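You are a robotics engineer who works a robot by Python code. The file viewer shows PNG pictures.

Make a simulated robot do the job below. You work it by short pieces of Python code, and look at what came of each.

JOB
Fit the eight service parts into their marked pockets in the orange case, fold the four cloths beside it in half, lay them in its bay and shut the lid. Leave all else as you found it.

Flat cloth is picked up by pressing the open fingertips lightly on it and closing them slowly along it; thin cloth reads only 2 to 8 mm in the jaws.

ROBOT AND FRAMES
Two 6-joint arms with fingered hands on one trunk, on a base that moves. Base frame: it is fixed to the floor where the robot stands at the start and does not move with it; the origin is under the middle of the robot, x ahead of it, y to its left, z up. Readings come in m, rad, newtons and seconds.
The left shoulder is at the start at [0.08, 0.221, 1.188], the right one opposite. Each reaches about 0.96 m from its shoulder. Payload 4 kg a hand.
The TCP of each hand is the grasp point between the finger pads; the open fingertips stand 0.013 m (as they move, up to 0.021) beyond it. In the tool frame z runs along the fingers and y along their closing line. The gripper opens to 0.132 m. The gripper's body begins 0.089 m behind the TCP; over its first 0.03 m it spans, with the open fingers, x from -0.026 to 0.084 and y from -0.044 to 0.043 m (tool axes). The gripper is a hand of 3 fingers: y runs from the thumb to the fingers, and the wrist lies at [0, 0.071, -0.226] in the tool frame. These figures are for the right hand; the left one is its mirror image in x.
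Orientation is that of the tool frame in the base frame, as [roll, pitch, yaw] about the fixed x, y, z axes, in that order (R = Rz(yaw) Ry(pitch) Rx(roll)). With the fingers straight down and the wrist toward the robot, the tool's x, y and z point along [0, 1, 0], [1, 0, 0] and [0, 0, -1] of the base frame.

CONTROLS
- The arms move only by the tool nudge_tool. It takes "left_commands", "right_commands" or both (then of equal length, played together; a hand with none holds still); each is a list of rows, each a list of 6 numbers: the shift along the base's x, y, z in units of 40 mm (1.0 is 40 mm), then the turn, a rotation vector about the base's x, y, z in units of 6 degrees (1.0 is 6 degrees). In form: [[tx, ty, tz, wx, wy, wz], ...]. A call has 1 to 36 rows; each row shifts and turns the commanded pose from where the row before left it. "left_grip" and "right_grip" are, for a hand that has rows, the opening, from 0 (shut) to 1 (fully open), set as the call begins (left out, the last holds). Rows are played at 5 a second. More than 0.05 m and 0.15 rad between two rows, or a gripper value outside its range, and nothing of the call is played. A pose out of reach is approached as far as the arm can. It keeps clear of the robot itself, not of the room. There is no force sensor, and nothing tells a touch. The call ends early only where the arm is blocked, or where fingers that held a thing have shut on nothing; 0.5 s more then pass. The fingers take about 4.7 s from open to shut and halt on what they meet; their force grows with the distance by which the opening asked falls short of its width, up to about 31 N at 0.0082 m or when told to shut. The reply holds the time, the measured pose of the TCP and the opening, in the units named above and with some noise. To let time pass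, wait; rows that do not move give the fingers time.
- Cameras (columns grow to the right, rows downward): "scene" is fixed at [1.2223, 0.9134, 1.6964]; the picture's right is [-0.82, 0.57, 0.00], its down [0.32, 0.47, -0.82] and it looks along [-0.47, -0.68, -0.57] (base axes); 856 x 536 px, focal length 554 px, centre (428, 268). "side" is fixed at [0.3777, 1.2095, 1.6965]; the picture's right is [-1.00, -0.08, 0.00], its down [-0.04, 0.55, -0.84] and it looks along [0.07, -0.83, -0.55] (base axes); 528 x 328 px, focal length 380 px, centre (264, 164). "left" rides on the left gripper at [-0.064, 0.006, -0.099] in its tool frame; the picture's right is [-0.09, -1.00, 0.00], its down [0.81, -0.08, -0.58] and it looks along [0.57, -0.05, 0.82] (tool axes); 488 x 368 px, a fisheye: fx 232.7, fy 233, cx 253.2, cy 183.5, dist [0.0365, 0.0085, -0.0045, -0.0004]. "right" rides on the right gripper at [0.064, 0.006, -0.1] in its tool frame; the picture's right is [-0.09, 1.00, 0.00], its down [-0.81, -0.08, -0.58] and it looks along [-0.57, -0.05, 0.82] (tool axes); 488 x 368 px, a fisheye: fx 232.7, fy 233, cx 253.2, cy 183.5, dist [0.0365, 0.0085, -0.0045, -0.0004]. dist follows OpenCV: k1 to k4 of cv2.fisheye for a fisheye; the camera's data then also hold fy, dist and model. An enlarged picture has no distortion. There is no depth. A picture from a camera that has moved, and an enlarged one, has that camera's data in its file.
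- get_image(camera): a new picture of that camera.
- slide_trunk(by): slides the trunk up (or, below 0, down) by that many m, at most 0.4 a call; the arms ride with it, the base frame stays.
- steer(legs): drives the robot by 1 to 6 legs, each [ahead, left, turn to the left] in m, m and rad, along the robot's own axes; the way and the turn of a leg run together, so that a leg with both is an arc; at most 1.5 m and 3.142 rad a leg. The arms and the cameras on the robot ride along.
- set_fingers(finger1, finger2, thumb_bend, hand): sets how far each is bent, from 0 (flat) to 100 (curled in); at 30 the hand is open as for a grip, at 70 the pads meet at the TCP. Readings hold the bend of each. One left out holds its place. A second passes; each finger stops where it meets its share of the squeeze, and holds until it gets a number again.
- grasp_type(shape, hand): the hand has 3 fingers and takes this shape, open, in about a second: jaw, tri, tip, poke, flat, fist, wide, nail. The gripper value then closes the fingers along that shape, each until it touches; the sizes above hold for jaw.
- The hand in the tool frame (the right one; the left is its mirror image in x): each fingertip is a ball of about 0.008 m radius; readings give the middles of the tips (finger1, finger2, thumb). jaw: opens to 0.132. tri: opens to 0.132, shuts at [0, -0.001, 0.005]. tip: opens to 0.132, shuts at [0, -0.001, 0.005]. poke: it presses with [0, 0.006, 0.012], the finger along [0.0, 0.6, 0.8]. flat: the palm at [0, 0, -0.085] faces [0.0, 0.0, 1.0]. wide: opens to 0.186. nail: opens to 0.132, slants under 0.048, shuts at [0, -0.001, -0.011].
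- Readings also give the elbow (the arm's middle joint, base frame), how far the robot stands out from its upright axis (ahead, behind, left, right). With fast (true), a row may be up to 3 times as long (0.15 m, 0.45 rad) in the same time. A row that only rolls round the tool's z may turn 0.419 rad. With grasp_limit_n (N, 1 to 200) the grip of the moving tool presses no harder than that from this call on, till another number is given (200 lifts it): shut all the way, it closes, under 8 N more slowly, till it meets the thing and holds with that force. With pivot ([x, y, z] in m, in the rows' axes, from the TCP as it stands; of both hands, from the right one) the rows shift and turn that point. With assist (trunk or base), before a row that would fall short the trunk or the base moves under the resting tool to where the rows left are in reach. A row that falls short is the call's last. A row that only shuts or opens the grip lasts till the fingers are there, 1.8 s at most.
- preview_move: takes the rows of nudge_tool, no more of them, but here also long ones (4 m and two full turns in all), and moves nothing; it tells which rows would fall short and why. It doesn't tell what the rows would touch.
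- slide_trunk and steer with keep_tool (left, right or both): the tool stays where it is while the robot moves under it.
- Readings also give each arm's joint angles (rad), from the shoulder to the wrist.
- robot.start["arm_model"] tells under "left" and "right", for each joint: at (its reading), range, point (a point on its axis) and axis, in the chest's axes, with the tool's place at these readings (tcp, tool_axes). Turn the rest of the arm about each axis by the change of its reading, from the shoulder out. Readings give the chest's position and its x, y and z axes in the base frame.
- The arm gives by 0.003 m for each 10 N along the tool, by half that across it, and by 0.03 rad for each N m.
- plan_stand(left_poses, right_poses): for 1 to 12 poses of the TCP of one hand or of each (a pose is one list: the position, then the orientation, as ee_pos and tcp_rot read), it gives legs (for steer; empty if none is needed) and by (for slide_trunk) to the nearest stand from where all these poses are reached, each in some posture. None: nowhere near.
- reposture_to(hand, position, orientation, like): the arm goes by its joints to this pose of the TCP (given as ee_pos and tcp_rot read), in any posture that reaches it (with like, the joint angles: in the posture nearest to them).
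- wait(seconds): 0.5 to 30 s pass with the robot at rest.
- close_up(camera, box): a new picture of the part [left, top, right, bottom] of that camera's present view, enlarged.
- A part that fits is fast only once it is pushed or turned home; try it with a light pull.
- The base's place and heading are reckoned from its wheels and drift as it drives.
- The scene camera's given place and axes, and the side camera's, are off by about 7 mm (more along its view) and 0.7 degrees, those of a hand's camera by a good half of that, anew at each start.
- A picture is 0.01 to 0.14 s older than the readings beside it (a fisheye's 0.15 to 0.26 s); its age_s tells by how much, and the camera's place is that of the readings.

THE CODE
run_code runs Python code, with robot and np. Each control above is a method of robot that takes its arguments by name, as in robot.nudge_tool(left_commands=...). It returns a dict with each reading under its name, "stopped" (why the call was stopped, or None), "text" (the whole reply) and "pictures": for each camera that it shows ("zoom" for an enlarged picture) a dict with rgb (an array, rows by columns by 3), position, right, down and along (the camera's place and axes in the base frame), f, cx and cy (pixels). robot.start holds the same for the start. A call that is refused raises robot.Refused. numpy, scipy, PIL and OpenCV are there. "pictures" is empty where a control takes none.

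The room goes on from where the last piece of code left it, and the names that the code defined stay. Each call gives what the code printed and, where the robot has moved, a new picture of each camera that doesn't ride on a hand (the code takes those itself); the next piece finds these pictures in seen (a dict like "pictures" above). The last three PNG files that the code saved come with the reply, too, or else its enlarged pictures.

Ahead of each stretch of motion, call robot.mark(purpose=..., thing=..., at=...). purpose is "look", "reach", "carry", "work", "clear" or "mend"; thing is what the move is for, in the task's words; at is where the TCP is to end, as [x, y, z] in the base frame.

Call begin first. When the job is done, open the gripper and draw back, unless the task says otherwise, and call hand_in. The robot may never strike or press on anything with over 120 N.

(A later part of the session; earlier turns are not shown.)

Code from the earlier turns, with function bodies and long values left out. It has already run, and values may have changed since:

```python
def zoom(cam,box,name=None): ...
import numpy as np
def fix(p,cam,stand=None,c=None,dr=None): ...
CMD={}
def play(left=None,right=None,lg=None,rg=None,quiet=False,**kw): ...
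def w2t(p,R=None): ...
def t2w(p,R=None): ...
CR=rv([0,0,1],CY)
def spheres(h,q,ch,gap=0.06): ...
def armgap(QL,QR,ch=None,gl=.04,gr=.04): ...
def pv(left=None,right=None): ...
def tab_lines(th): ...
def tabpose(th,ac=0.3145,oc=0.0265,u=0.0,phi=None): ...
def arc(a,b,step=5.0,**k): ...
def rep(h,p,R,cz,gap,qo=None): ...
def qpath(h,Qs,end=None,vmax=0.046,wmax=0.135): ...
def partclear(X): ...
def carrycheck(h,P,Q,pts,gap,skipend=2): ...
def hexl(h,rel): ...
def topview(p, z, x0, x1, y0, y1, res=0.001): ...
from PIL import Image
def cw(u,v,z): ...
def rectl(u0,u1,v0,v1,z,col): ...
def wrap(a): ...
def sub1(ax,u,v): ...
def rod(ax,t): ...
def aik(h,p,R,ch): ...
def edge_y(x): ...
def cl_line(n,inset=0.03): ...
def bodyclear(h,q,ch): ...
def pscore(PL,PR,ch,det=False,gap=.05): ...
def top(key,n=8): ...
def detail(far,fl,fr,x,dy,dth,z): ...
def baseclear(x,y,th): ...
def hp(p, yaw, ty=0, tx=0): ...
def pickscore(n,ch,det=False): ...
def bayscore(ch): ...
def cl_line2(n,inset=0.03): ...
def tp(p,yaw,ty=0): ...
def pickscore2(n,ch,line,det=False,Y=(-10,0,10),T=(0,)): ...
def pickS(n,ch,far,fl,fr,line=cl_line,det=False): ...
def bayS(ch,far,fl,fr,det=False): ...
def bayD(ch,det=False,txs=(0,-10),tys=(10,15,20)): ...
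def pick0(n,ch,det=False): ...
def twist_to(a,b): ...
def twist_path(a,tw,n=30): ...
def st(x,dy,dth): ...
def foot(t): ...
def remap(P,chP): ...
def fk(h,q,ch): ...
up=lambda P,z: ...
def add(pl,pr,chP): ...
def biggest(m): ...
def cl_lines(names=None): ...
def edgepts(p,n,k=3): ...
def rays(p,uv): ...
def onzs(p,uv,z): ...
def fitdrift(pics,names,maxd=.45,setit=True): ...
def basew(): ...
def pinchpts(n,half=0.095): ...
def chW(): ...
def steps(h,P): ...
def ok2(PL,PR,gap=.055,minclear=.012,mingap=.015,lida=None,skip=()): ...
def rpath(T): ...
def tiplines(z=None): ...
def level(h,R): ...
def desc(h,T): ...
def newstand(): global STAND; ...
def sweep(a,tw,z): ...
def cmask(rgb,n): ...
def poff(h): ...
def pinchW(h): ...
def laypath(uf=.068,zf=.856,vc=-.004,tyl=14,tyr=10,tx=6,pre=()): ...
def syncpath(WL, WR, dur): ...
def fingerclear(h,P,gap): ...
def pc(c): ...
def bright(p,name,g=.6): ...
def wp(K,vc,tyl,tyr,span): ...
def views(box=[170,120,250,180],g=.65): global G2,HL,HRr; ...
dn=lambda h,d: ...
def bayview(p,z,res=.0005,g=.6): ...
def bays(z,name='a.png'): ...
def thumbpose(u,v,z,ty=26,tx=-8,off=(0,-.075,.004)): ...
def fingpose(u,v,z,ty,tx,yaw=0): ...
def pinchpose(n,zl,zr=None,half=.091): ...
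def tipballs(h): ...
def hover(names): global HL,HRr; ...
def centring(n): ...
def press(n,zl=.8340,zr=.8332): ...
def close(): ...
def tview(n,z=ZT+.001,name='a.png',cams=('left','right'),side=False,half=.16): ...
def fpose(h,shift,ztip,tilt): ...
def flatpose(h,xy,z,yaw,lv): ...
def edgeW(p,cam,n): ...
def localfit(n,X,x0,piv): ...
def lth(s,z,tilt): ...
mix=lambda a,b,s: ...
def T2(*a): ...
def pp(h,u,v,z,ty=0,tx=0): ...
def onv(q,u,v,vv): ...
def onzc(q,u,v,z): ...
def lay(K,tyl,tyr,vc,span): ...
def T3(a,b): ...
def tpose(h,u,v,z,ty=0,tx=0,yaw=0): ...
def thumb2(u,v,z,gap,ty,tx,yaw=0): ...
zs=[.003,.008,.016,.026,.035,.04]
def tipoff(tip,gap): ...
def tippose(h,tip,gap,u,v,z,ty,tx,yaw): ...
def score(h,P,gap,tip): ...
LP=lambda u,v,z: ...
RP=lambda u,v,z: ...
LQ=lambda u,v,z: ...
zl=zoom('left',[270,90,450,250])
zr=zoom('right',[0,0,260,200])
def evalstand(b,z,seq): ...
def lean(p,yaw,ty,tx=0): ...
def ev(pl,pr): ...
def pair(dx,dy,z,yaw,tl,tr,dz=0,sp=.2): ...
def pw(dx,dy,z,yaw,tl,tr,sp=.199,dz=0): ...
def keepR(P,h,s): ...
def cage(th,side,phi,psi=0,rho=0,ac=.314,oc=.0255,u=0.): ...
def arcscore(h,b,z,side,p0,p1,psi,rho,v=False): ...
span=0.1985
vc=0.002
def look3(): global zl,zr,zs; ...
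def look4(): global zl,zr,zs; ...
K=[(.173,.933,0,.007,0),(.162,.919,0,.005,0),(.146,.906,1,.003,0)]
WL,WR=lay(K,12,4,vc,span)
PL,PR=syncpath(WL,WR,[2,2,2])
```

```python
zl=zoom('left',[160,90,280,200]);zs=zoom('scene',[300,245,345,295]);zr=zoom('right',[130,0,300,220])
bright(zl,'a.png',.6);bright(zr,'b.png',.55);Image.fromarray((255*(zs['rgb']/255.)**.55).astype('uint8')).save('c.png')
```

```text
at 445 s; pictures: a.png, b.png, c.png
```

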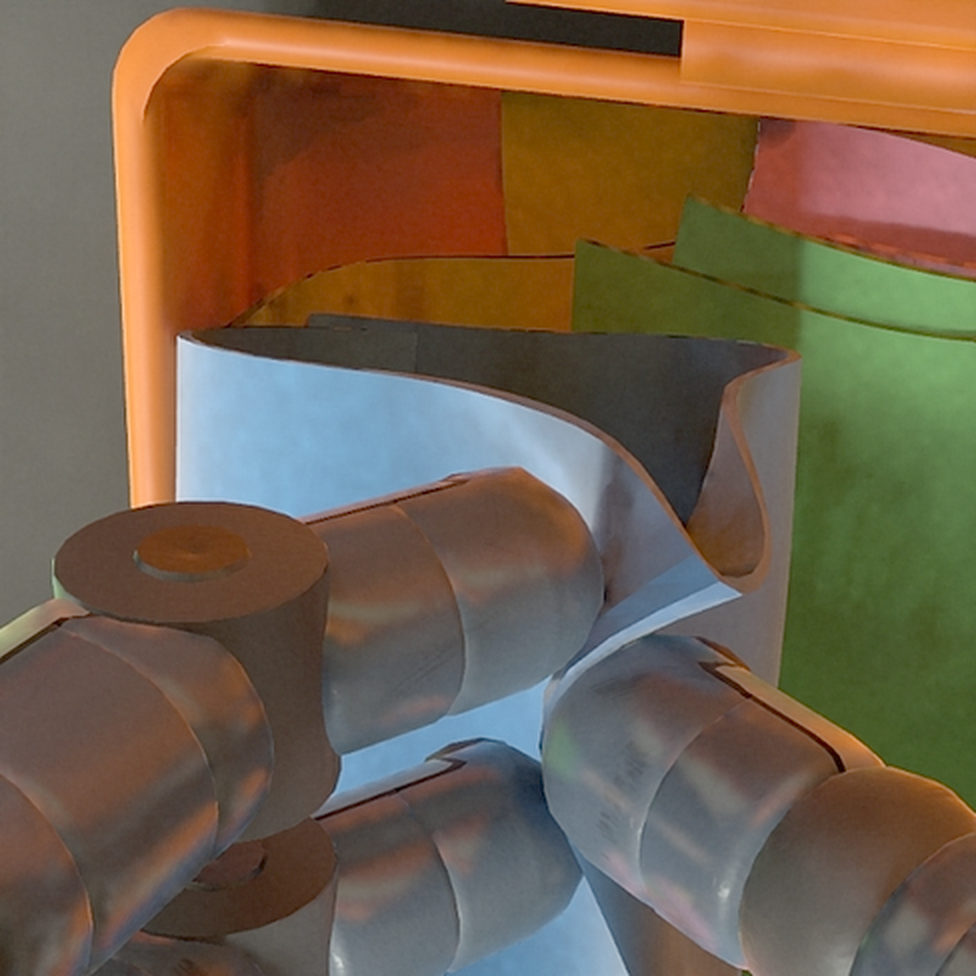

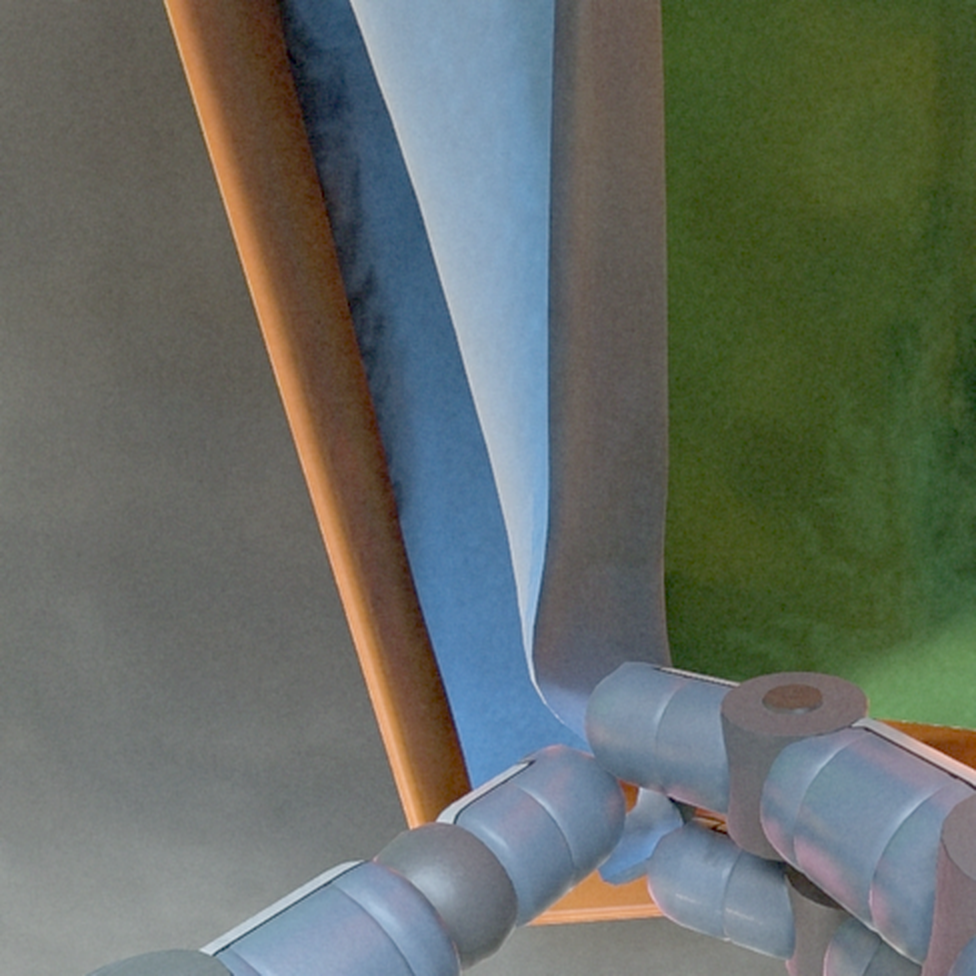

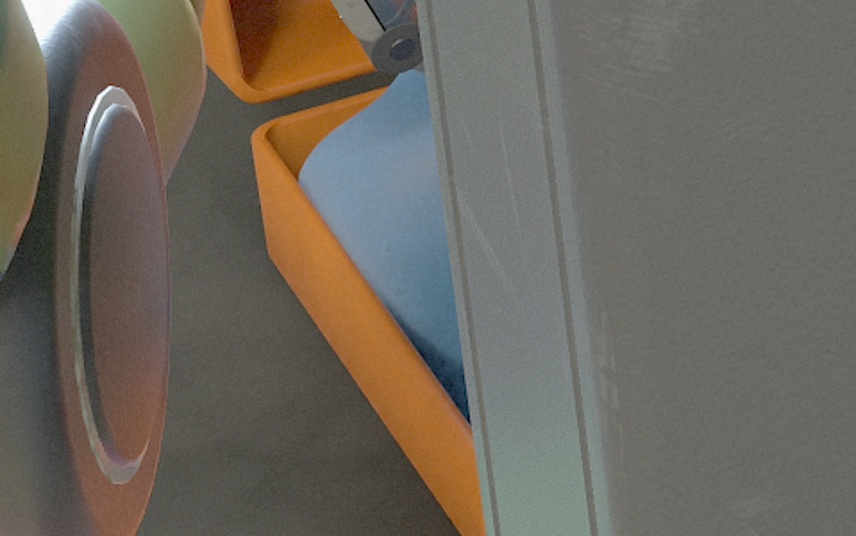

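```python
K=[(.133,.907,1,-.002,.01),(.122,.902,2,-.004,.016)]
WL,WR=lay(K,12,4,vc,span)
PL,PR=syncpath(WL,WR,[2,2])
ok2(PL,PR,gap=.008)
play(PL,PR)
def look5():
    global zl,zs,zr
    zl=zoom('left',[130,70,300,240]);zs=zoom('scene',[300,245,345,295]);zr=zoom('right',[100,0,320,240])
    bright(zl,'a.png',.6);bright(zr,'b.png',.55);Image.fromarray((255*(zs['rgb']/255.)**.55).astype('uint8')).save('c.png')
look5()
```

```text
left 4 rows; ik err 0.0001; max dq 0.02; margin 0.78 j6 @0 {'lid': (0.031, 'cam', 0)} end q [-0.4   0.39  0.    1.34  0.55 -1.21  1.98]
right 4 rows; ik err 0.0001; max dq 0.02; margin 0.33 j6 @3 {} end q [-0.24 -0.09  0.    1.93  0.66 -1.67  1.77]
arm gap (0.046, 'palm', 'cam', 0) body 0.100 steps [0.012 0.009] [0.008 0.009]
t 445.9 left [ 0.7136 -0.2697  0.9201] err mm [ 1.6 -0.5 -0.6] deg [ 0.09  0.14 -0.  ] gap 0.0051 q [-0.4    0.379  0.     1.361  0.555 -1.211  1.981] chest z 1.4536
t 445.9 right [ 0.7386 -0.0721  0.9046] err mm [2.2 0.1 0.3] deg [ 0.22 -0.04  0.01] gap 0.0101 q [-0.25  -0.098  0.     1.943  0.656 -1.674  1.777] chest z 1.4536
at 446 s; pictures: scene, side, a.png, b.png, c.png
```

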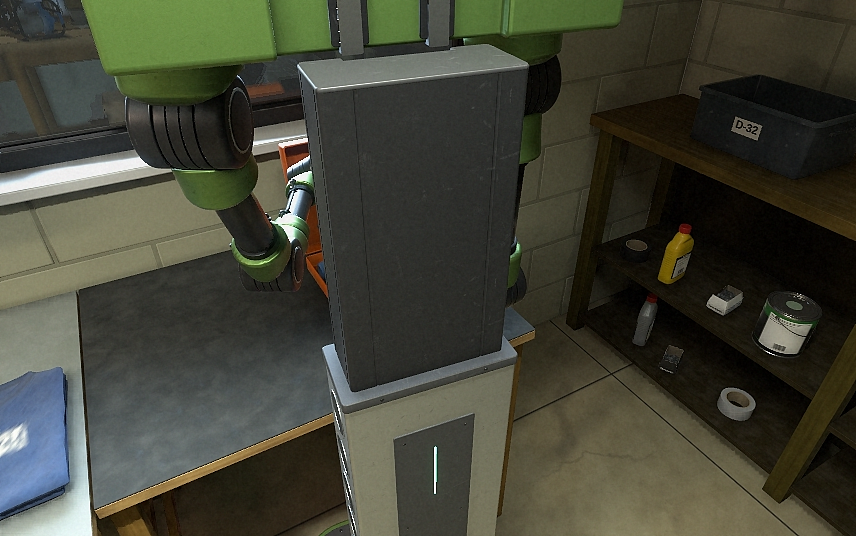

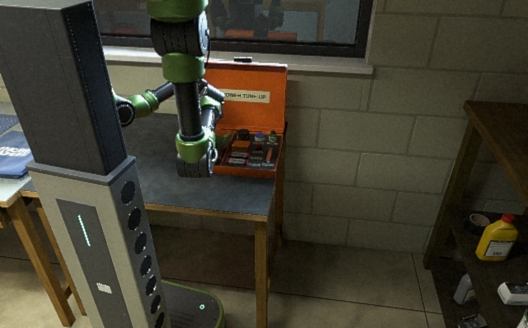

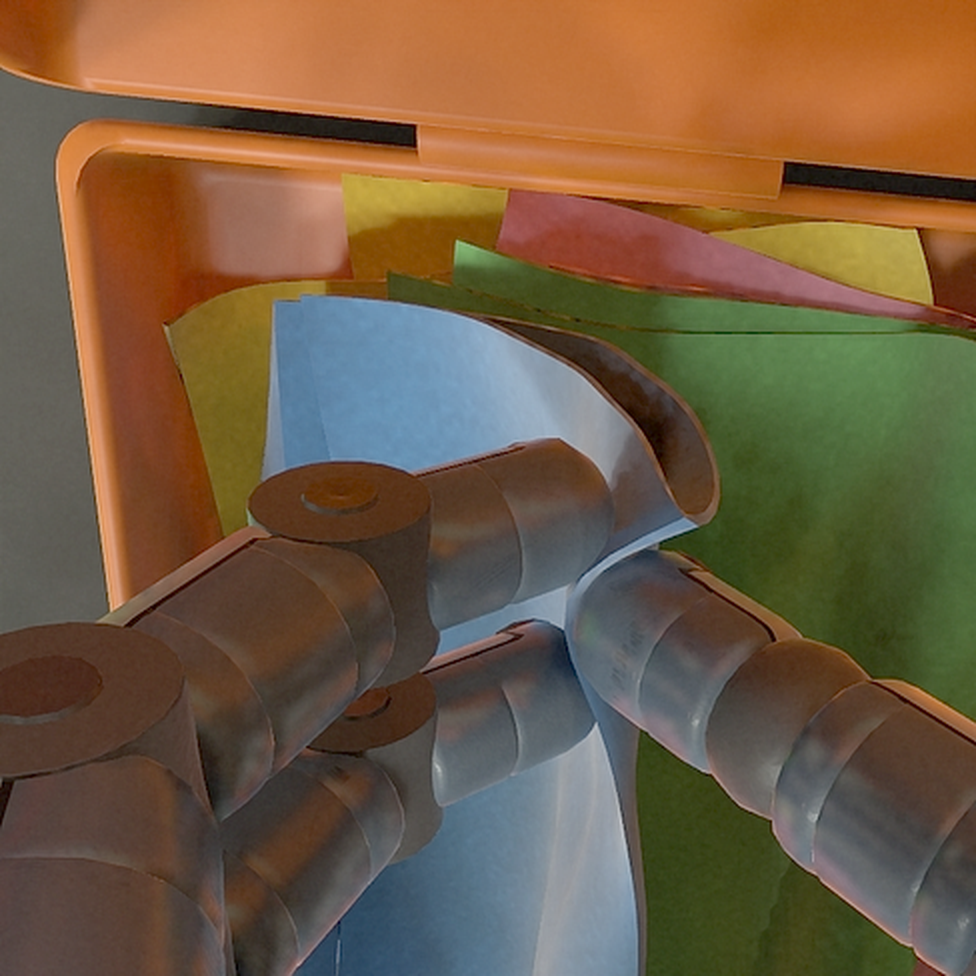

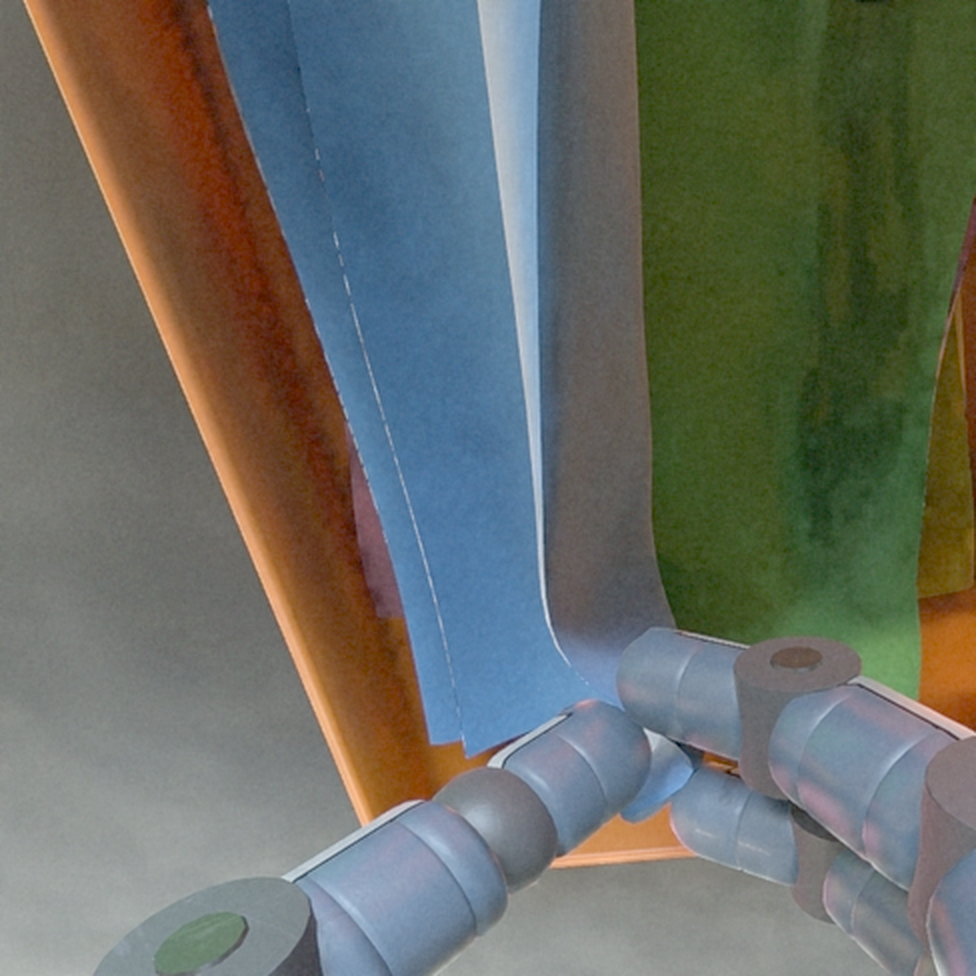

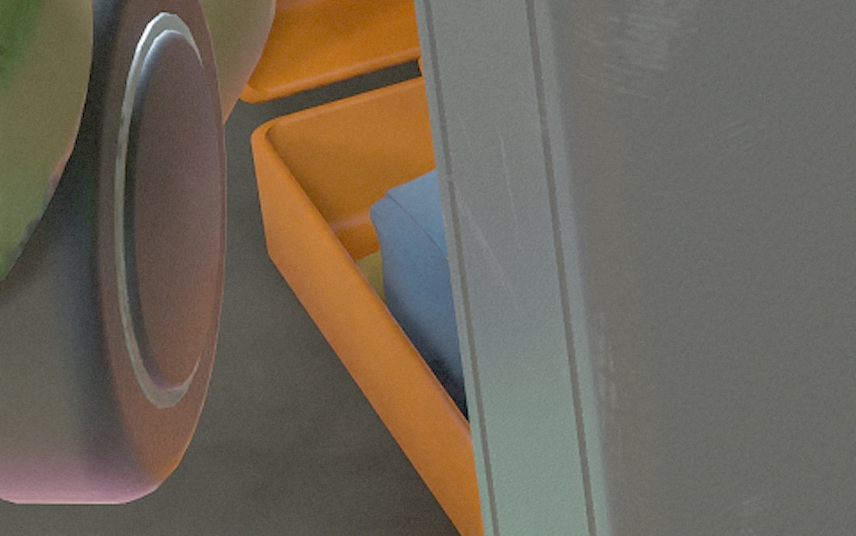

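```python
K=[(.112,.888,3,-.005,.008),(.102,.874,4,-.005,.003)]
WL,WR=lay(K,12,4,vc,span)
PL,PR=syncpath(WL,WR,[2,3])
ok2(PL,PR,gap=.008)
print(fingerclear('left',PL,.03),fingerclear('right',PR,.03))
play(PL,PR)
views([180,120,260,180])
```

```text
left 5 rows; ik err 0.0001; max dq 0.05; margin 0.83 j6 @0 {'lid': (0.034, 'tip', 4)} end q [-0.42  0.41  0.    1.18  0.61 -1.06  1.9 ]
right 5 rows; ik err 0.0001; max dq 0.02; margin 0.34 j6 @0 {} end q [-0.21 -0.1   0.    1.87  0.62 -1.64  1.69]
arm gap (0.046, 'palm', 'cam', 1) body 0.098 steps [0.014 0.009] [0.01  0.009]
(0.0276, 'divider', 4) (0.0229, 'front', 4)
t 447.5 left [ 0.693  -0.2677  0.8801] err mm [ 1.8 -0.3 -0.1] deg [-0.1  -0.17 -0.1 ] gap 0.0051 q [-0.422  0.403  0.     1.203  0.609 -1.073  1.902] chest z 1.4536
t 447.5 right [ 0.7183 -0.0708  0.8769] err mm [ 1.7 -0.2  0.3] deg [-0.07 -0.01  0.24] gap 0.0101 q [-0.213 -0.11   0.     1.88   0.623 -1.637  1.695] chest z 1.4536
at 448 s; pictures: scene, side, a.png, b.png, c.png
```

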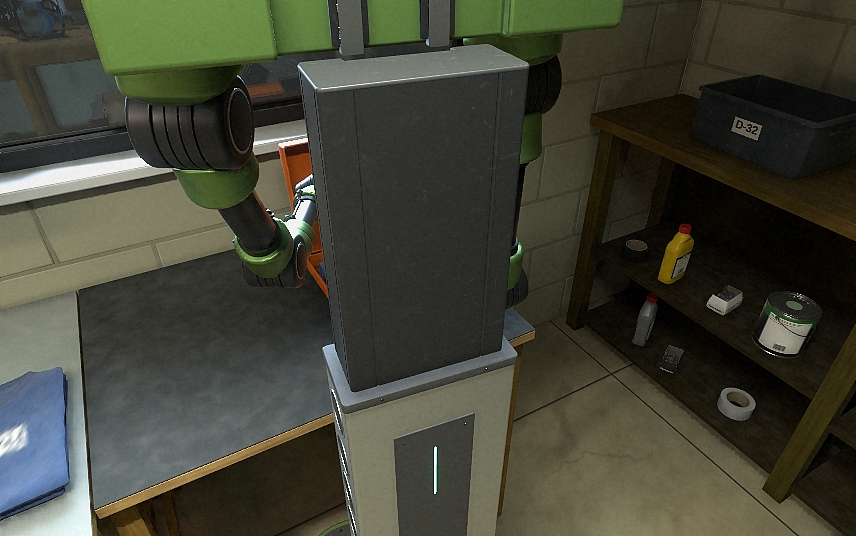

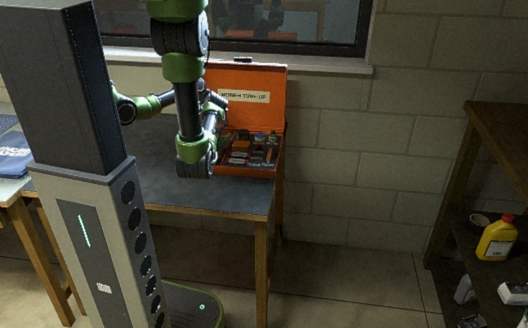

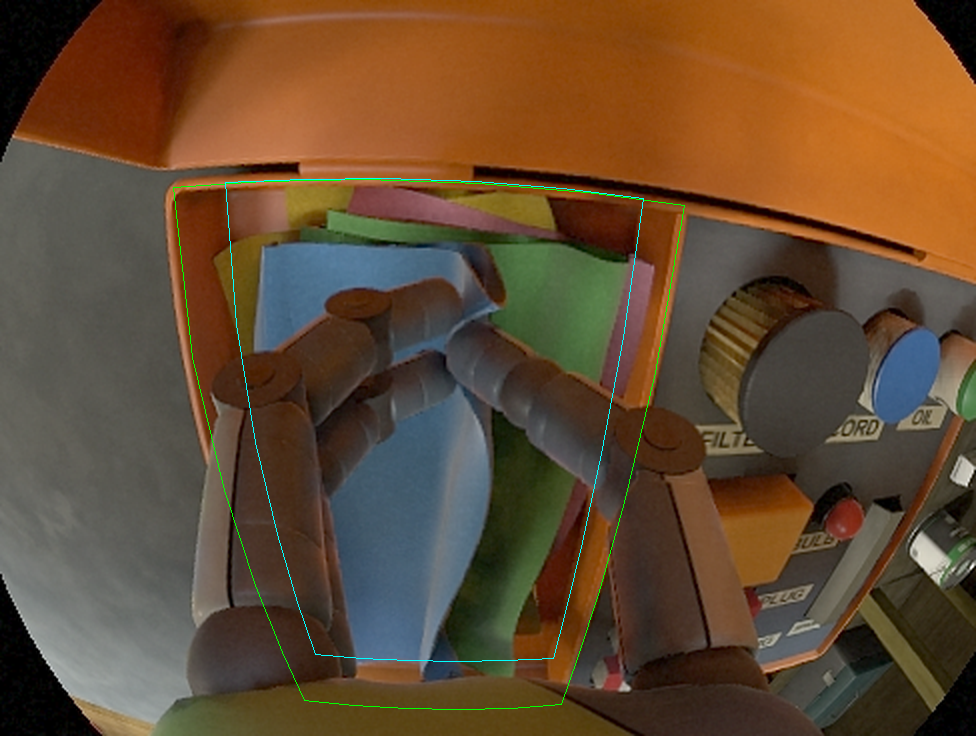

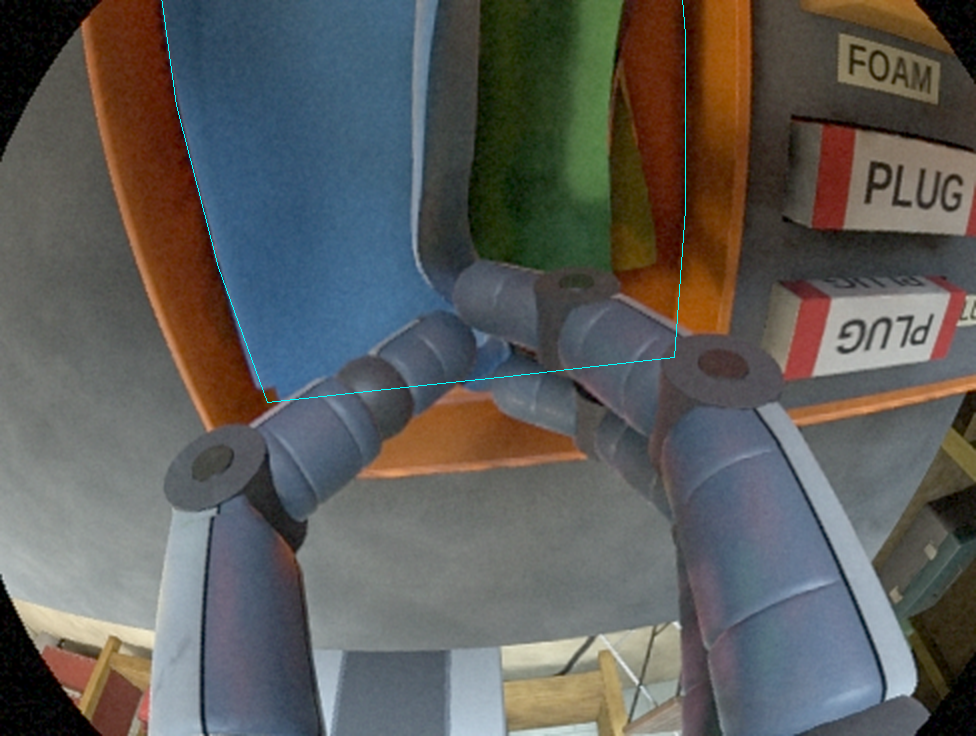

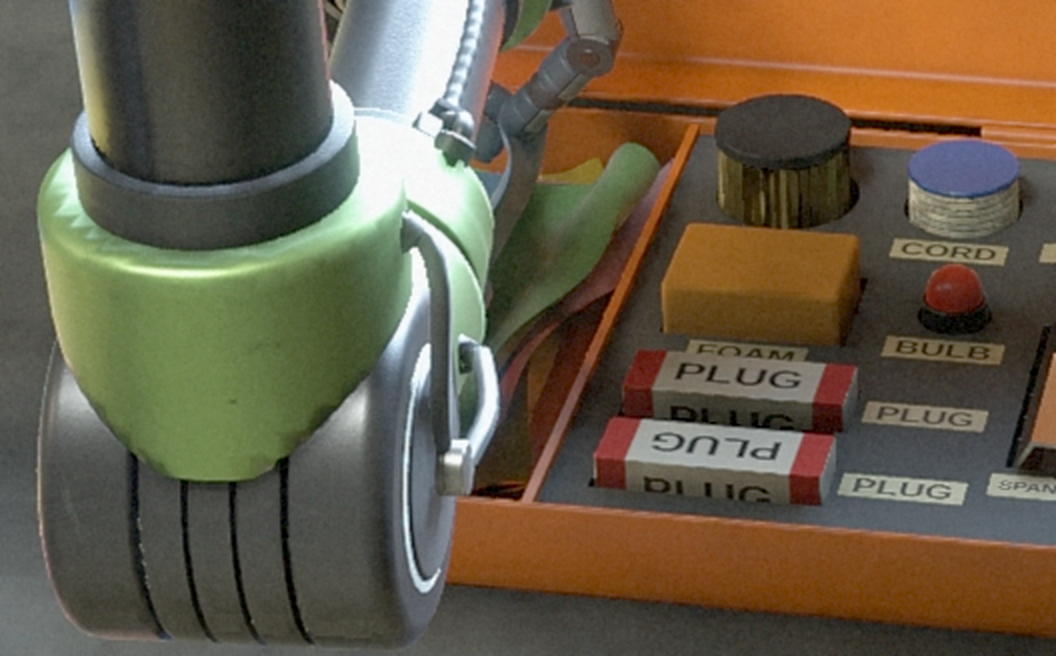

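```python
K=[(.088,.868,5,-.004,.003)]
WL,WR=lay(K,12,4,vc,span)
PL,PR=syncpath(WL,WR,[3])
ok2(PL,PR,gap=.008)
print(fingerclear('left',PL,.03),fingerclear('right',PR,.03))
play(PL,PR)
robot.mark(purpose='clear',thing='blue cloth',at=list(map(float,cw(.11,0,.945))))
play([CMD['left']]*3,[CMD['right']]*3,lg=.028/.132,rg=.03/.132)
views([180,120,260,180])
```

```text
left 3 rows; ik err 0.0000; max dq 0.04; margin 0.95 j6 @0 {'lid': (0.033, 'tip', 1)} end q [-0.44  0.43  0.    1.13  0.64 -1.02  1.88]
right 3 rows; ik err 0.0001; max dq 0.02; margin 0.36 j6 @2 {} end q [-0.18 -0.11  0.    1.86  0.61 -1.64  1.66]
arm gap (0.046, 'palm', 'cam', 0) body 0.097 steps [0.007 0.006] [0.007 0.006]
(0.0137, 'divider', 2) (0.0192, 'divider', 2)
t 448.6 left [ 0.6802 -0.267   0.8738] err mm [ 1.9 -0.7 -0.6] deg [0.03 0.02 0.08] gap 0.0051 q [-0.435  0.421  0.     1.15   0.634 -1.03   1.887] chest z 1.4536
t 448.6 right [ 0.7042 -0.0694  0.8709] err mm [1.5 0.1 0.2] deg [ 0.1 -0.1  0.3] gap 0.0101 q [-0.183 -0.112  0.     1.868  0.611 -1.648  1.662] chest z 1.4536
t 450.0 left [ 0.6801 -0.2669  0.8739] err mm [ 1.8 -0.6 -0.5] deg [-0.03  0.02  0.08] gap 0.0292 q [-0.435  0.421  0.     1.15   0.634 -1.03   1.887] chest z 1.4536
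t 450.0 right [ 0.7043 -0.0694  0.8711] err mm [1.6 0.1 0.4] deg [ 0.1 -0.1  0.3] gap 0.0304 q [-0.183 -0.112  0.     1.868  0.611 -1.648  1.662] chest z 1.4536
at 450 s; pictures: scene, side, a.png, b.png, c.png
```

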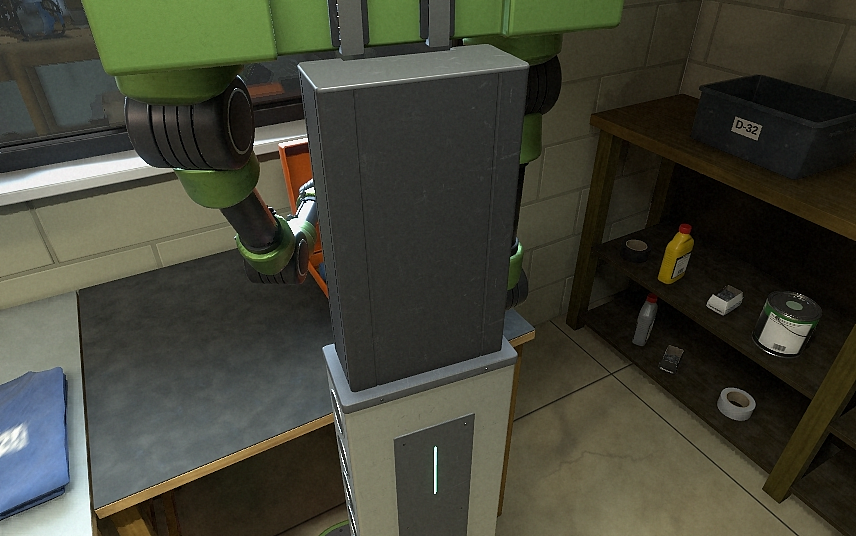

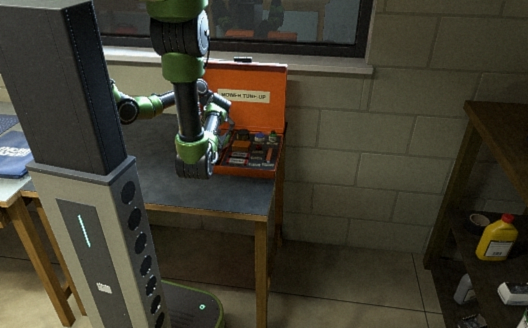

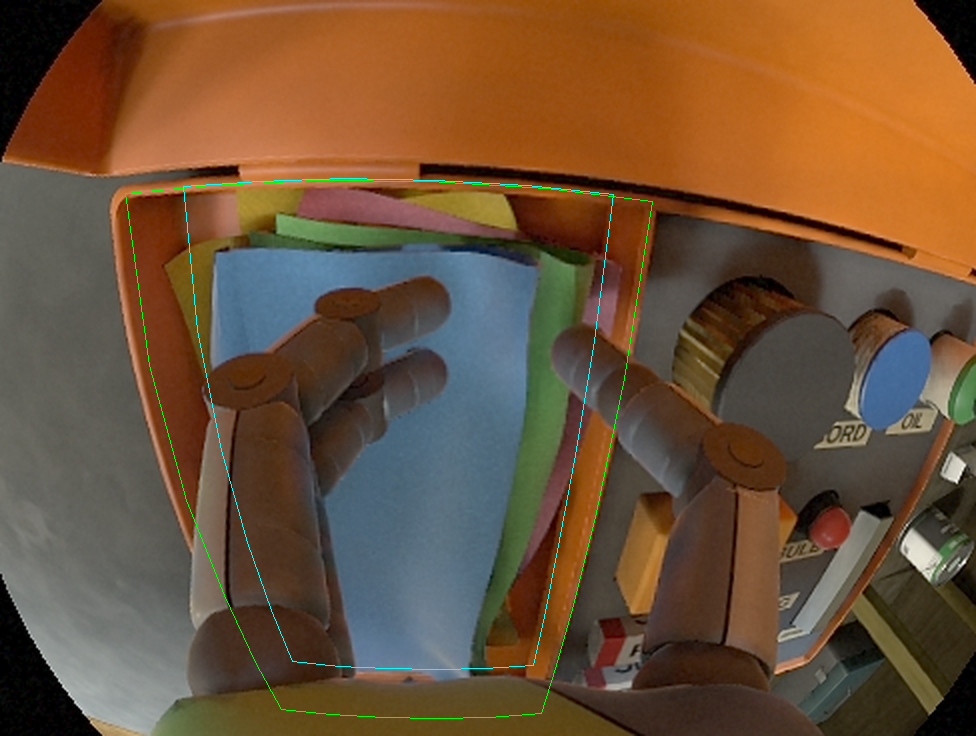

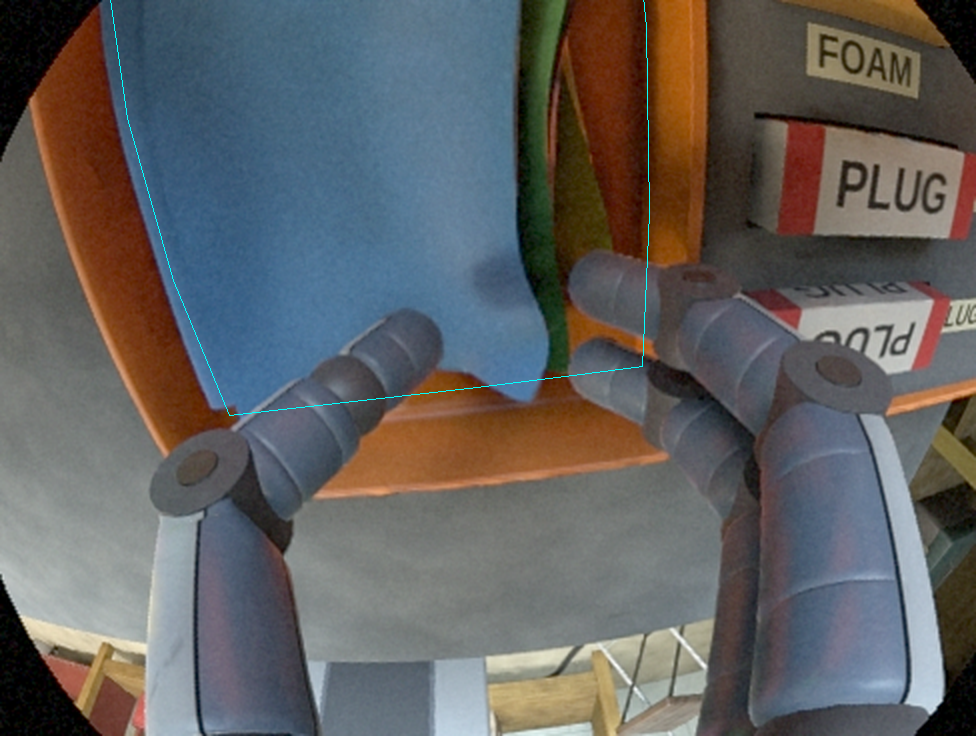

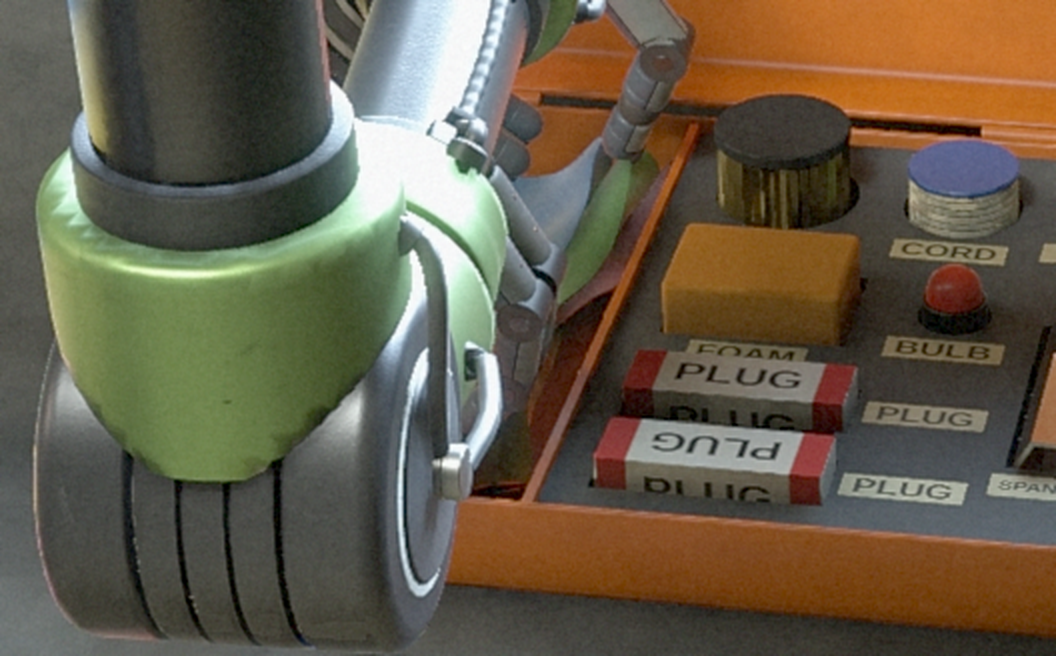

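```python
def curp(h):
    X,R=t2w(*CMD[h]);return X,R
WL=[CMD['left']];WR=[CMD['right']]
for du,dv,dz in[(0.002,0,.03),(.022,.008,.085)]:
    for h,W in(('left',WL),('right',WR)):
        X,R=curp(h);W.append(w2t(X+CR@np.array([du,dv,dz]),R))
PL,PR=syncpath(WL,WR,[2,3])
ok2(PL,PR,gap=.03)
play(PL,PR)
views([180,120,260,180])
```

```text
left 5 rows; ik err 0.0000; max dq 0.09; margin 0.74 j6 @4 {'lid': (0.035, 'tip', 0)} end q [-0.41  0.38  0.    1.46  0.58 -1.27  2.03]
right 5 rows; ik err 0.0000; max dq 0.06; margin 0.19 j6 @4 {} end q [-0.25 -0.08  0.    2.08  0.62 -1.81  1.86]
arm gap (0.046, 'palm', 'cam', 0) body 0.098 steps [0.025 0.   ] [0.025 0.   ]
t 451.6 left [ 0.703 -0.261  0.959] err mm [ 2.1 -0.9 -0.4] deg [-0.03  0.02  0.08] gap 0.0292 q [-0.407  0.372  0.     1.473  0.578 -1.271  2.033] chest z 1.4535
t 451.6 right [ 0.7269 -0.0631  0.9556] err mm [ 1.6  0.2 -0.1] deg [0.11 0.01 0.29] gap 0.0304 q [-0.251 -0.084  0.     2.091  0.621 -1.817  1.862] chest z 1.4535
at 452 s; pictures: scene, side, a.png, b.png, c.png
```

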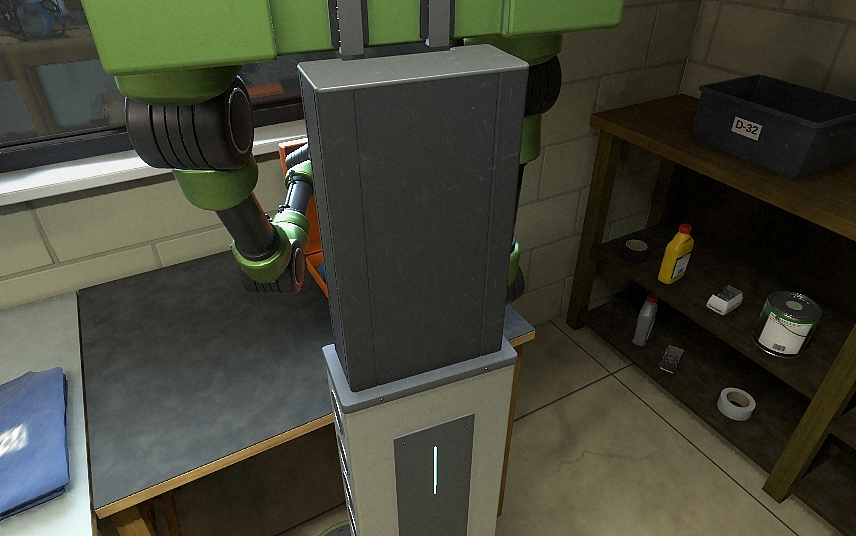

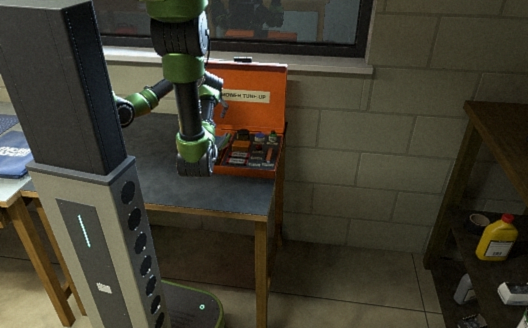

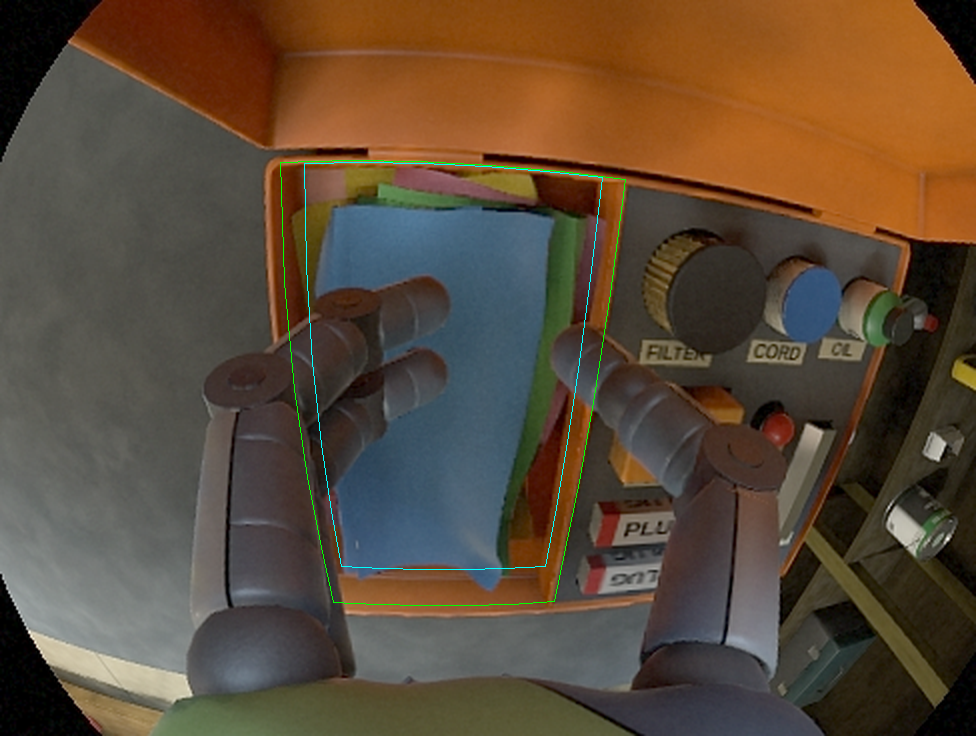

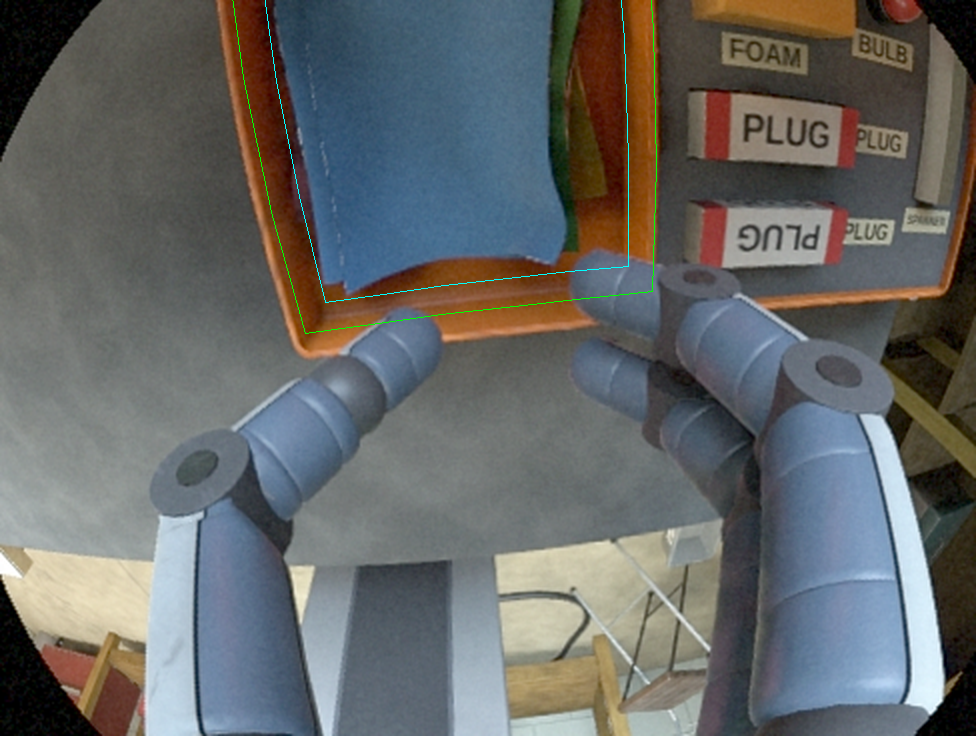

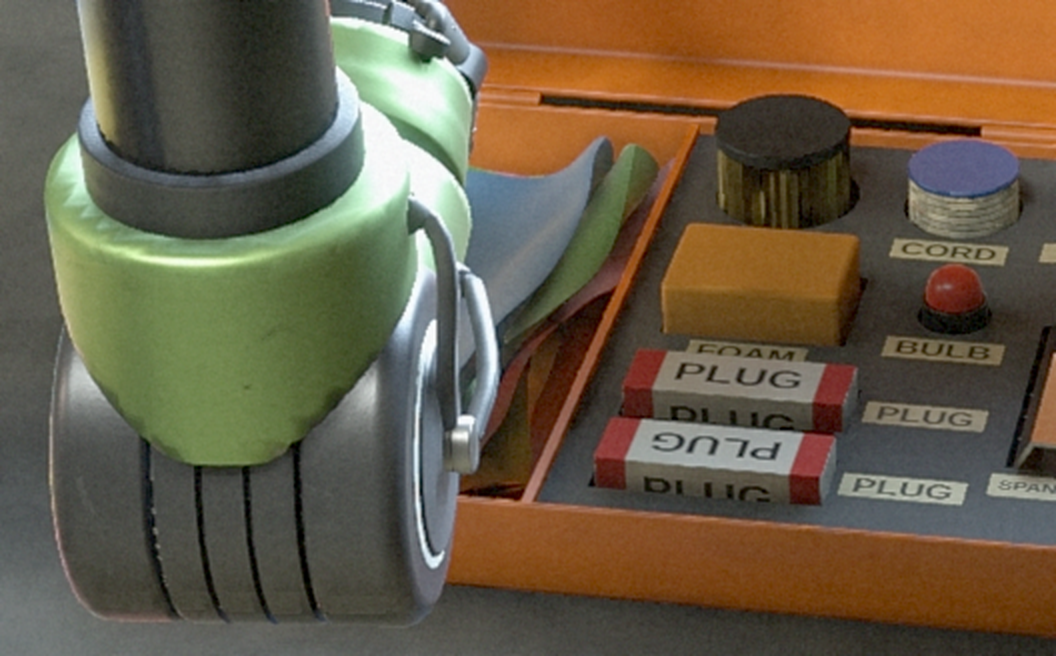

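```python
zl=zoom('left',[135,65,235,165]);bright(zl,'a.png',.6)
zl2=zoom('left',[220,65,320,165]);bright(zl2,'b.png',.6)
zs=zoom('side',[205,120,285,180]);bright(zs,'c.png',.7)
```

```text
at 452 s; pictures: a.png, b.png, c.png
```

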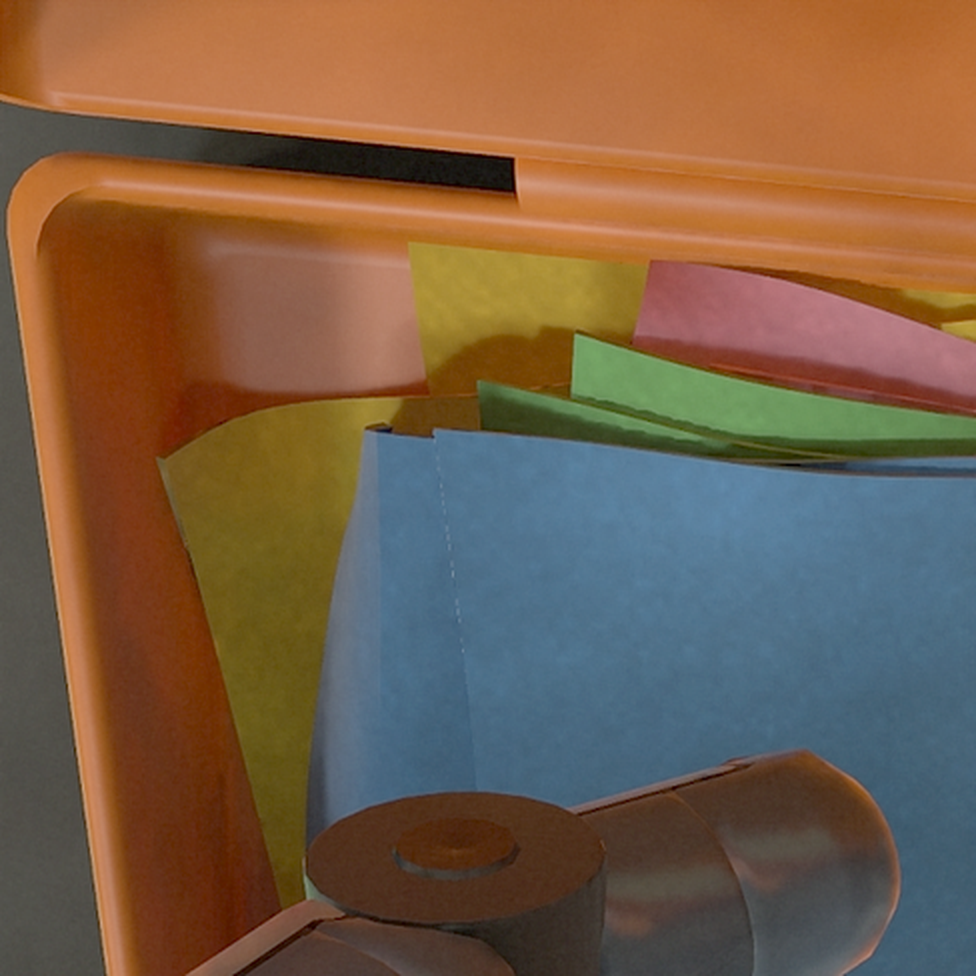

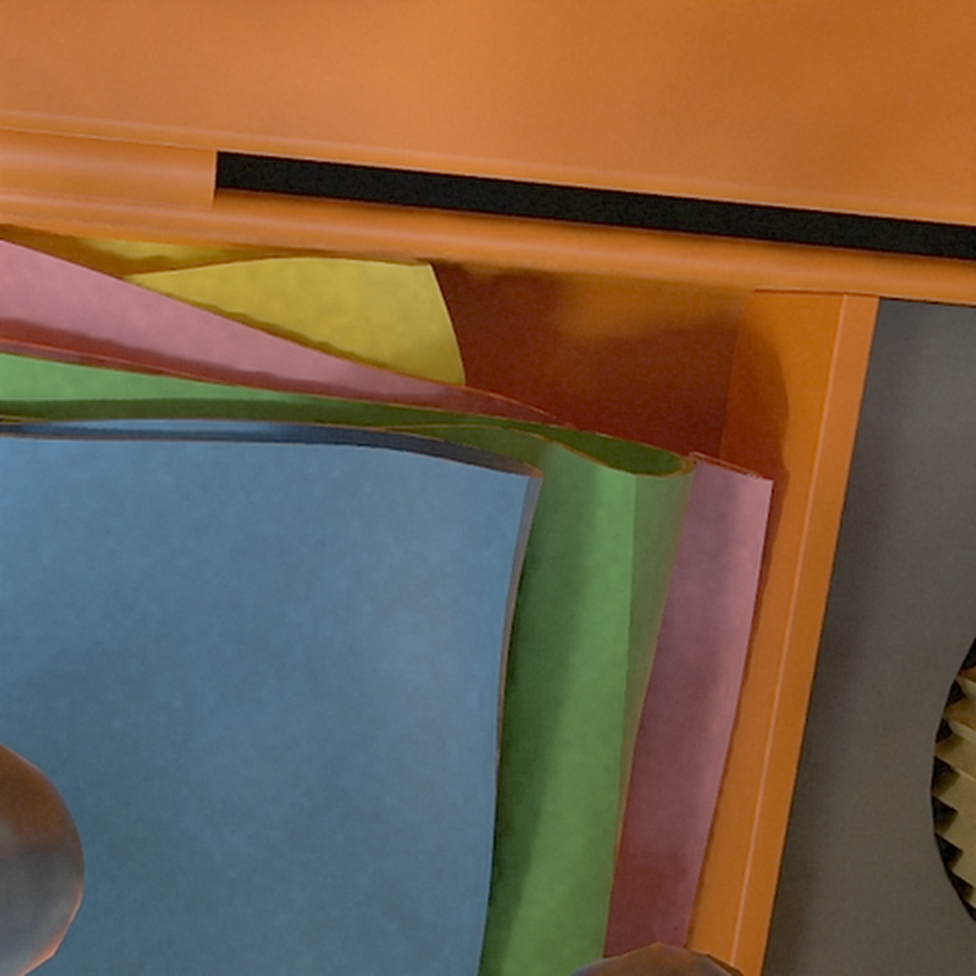

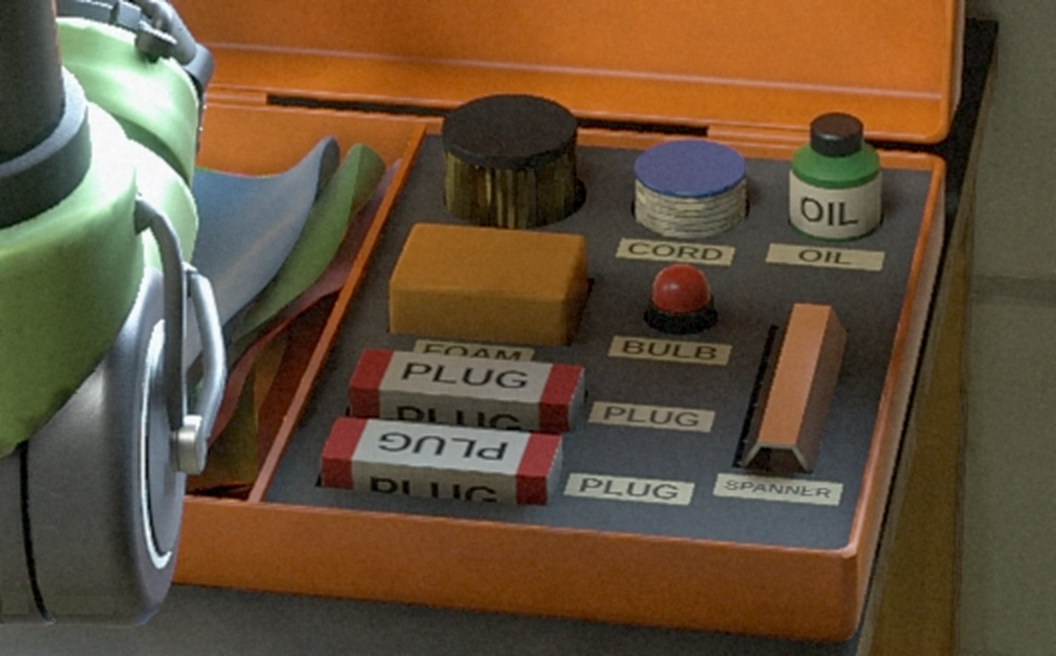

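```python
q=fix(zl,'left')
print('yellow upper',[tuple(onzc(q,80,229,z)) for z in(.828,.835,.845)])
print('yellow lower',[tuple(onzc(q,204,121,z)) for z in(.826,.835)],onzc(q,214,197,.826))
print('pink',onzc(q,325,130,.83),'green',onzc(q,239,190,.832),onzc(q,287,166,.834),'blue',onzc(q,183,214,.838),onzc(q,217,214,.839))
print('floor corner',onzc(q,85,118,.825),'rim',onzc(q,20,120,.861),onzc(q,50,99,.861))
q2=fix(zl2,'left');print('yellow crease',onzc(q2,216,132,.832),onzc(q2,232,190,.832),'pink crease',onzc(q2,386,240,.85),'green',onzc(q2,347,232,.86),'blue',onzc(q2,271,238,.865))
```

```text
yellow upper [(np.float64(0.198), np.float64(-0.114), np.float64(0.828)), (np.float64(0.195), np.float64(-0.115), np.float64(0.835)), (np.float64(0.192), np.float64(-0.116), np.float64(0.845))]
yellow lower [(np.float64(0.168), np.float64(-0.14), np.float64(0.826)), (np.float64(0.166), np.float64(-0.14), np.float64(0.835))] [ 0.167 -0.123  0.826]
pink [ 0.139 -0.14   0.83 ] green [ 0.159 -0.126  0.832] [ 0.148 -0.132  0.834] blue [ 0.171 -0.12   0.838] [ 0.163 -0.12   0.839]
floor corner [ 0.195 -0.139  0.825] rim [ 0.195 -0.137  0.861] [ 0.189 -0.141  0.861]
yellow crease [ 0.071 -0.14   0.832] [ 0.066 -0.128  0.832] pink crease [ 0.034 -0.12   0.85 ] green [ 0.046 -0.122  0.86 ] blue [ 0.063 -0.12   0.865]
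at 452 s; pictures: none, as the robot has not moved
```

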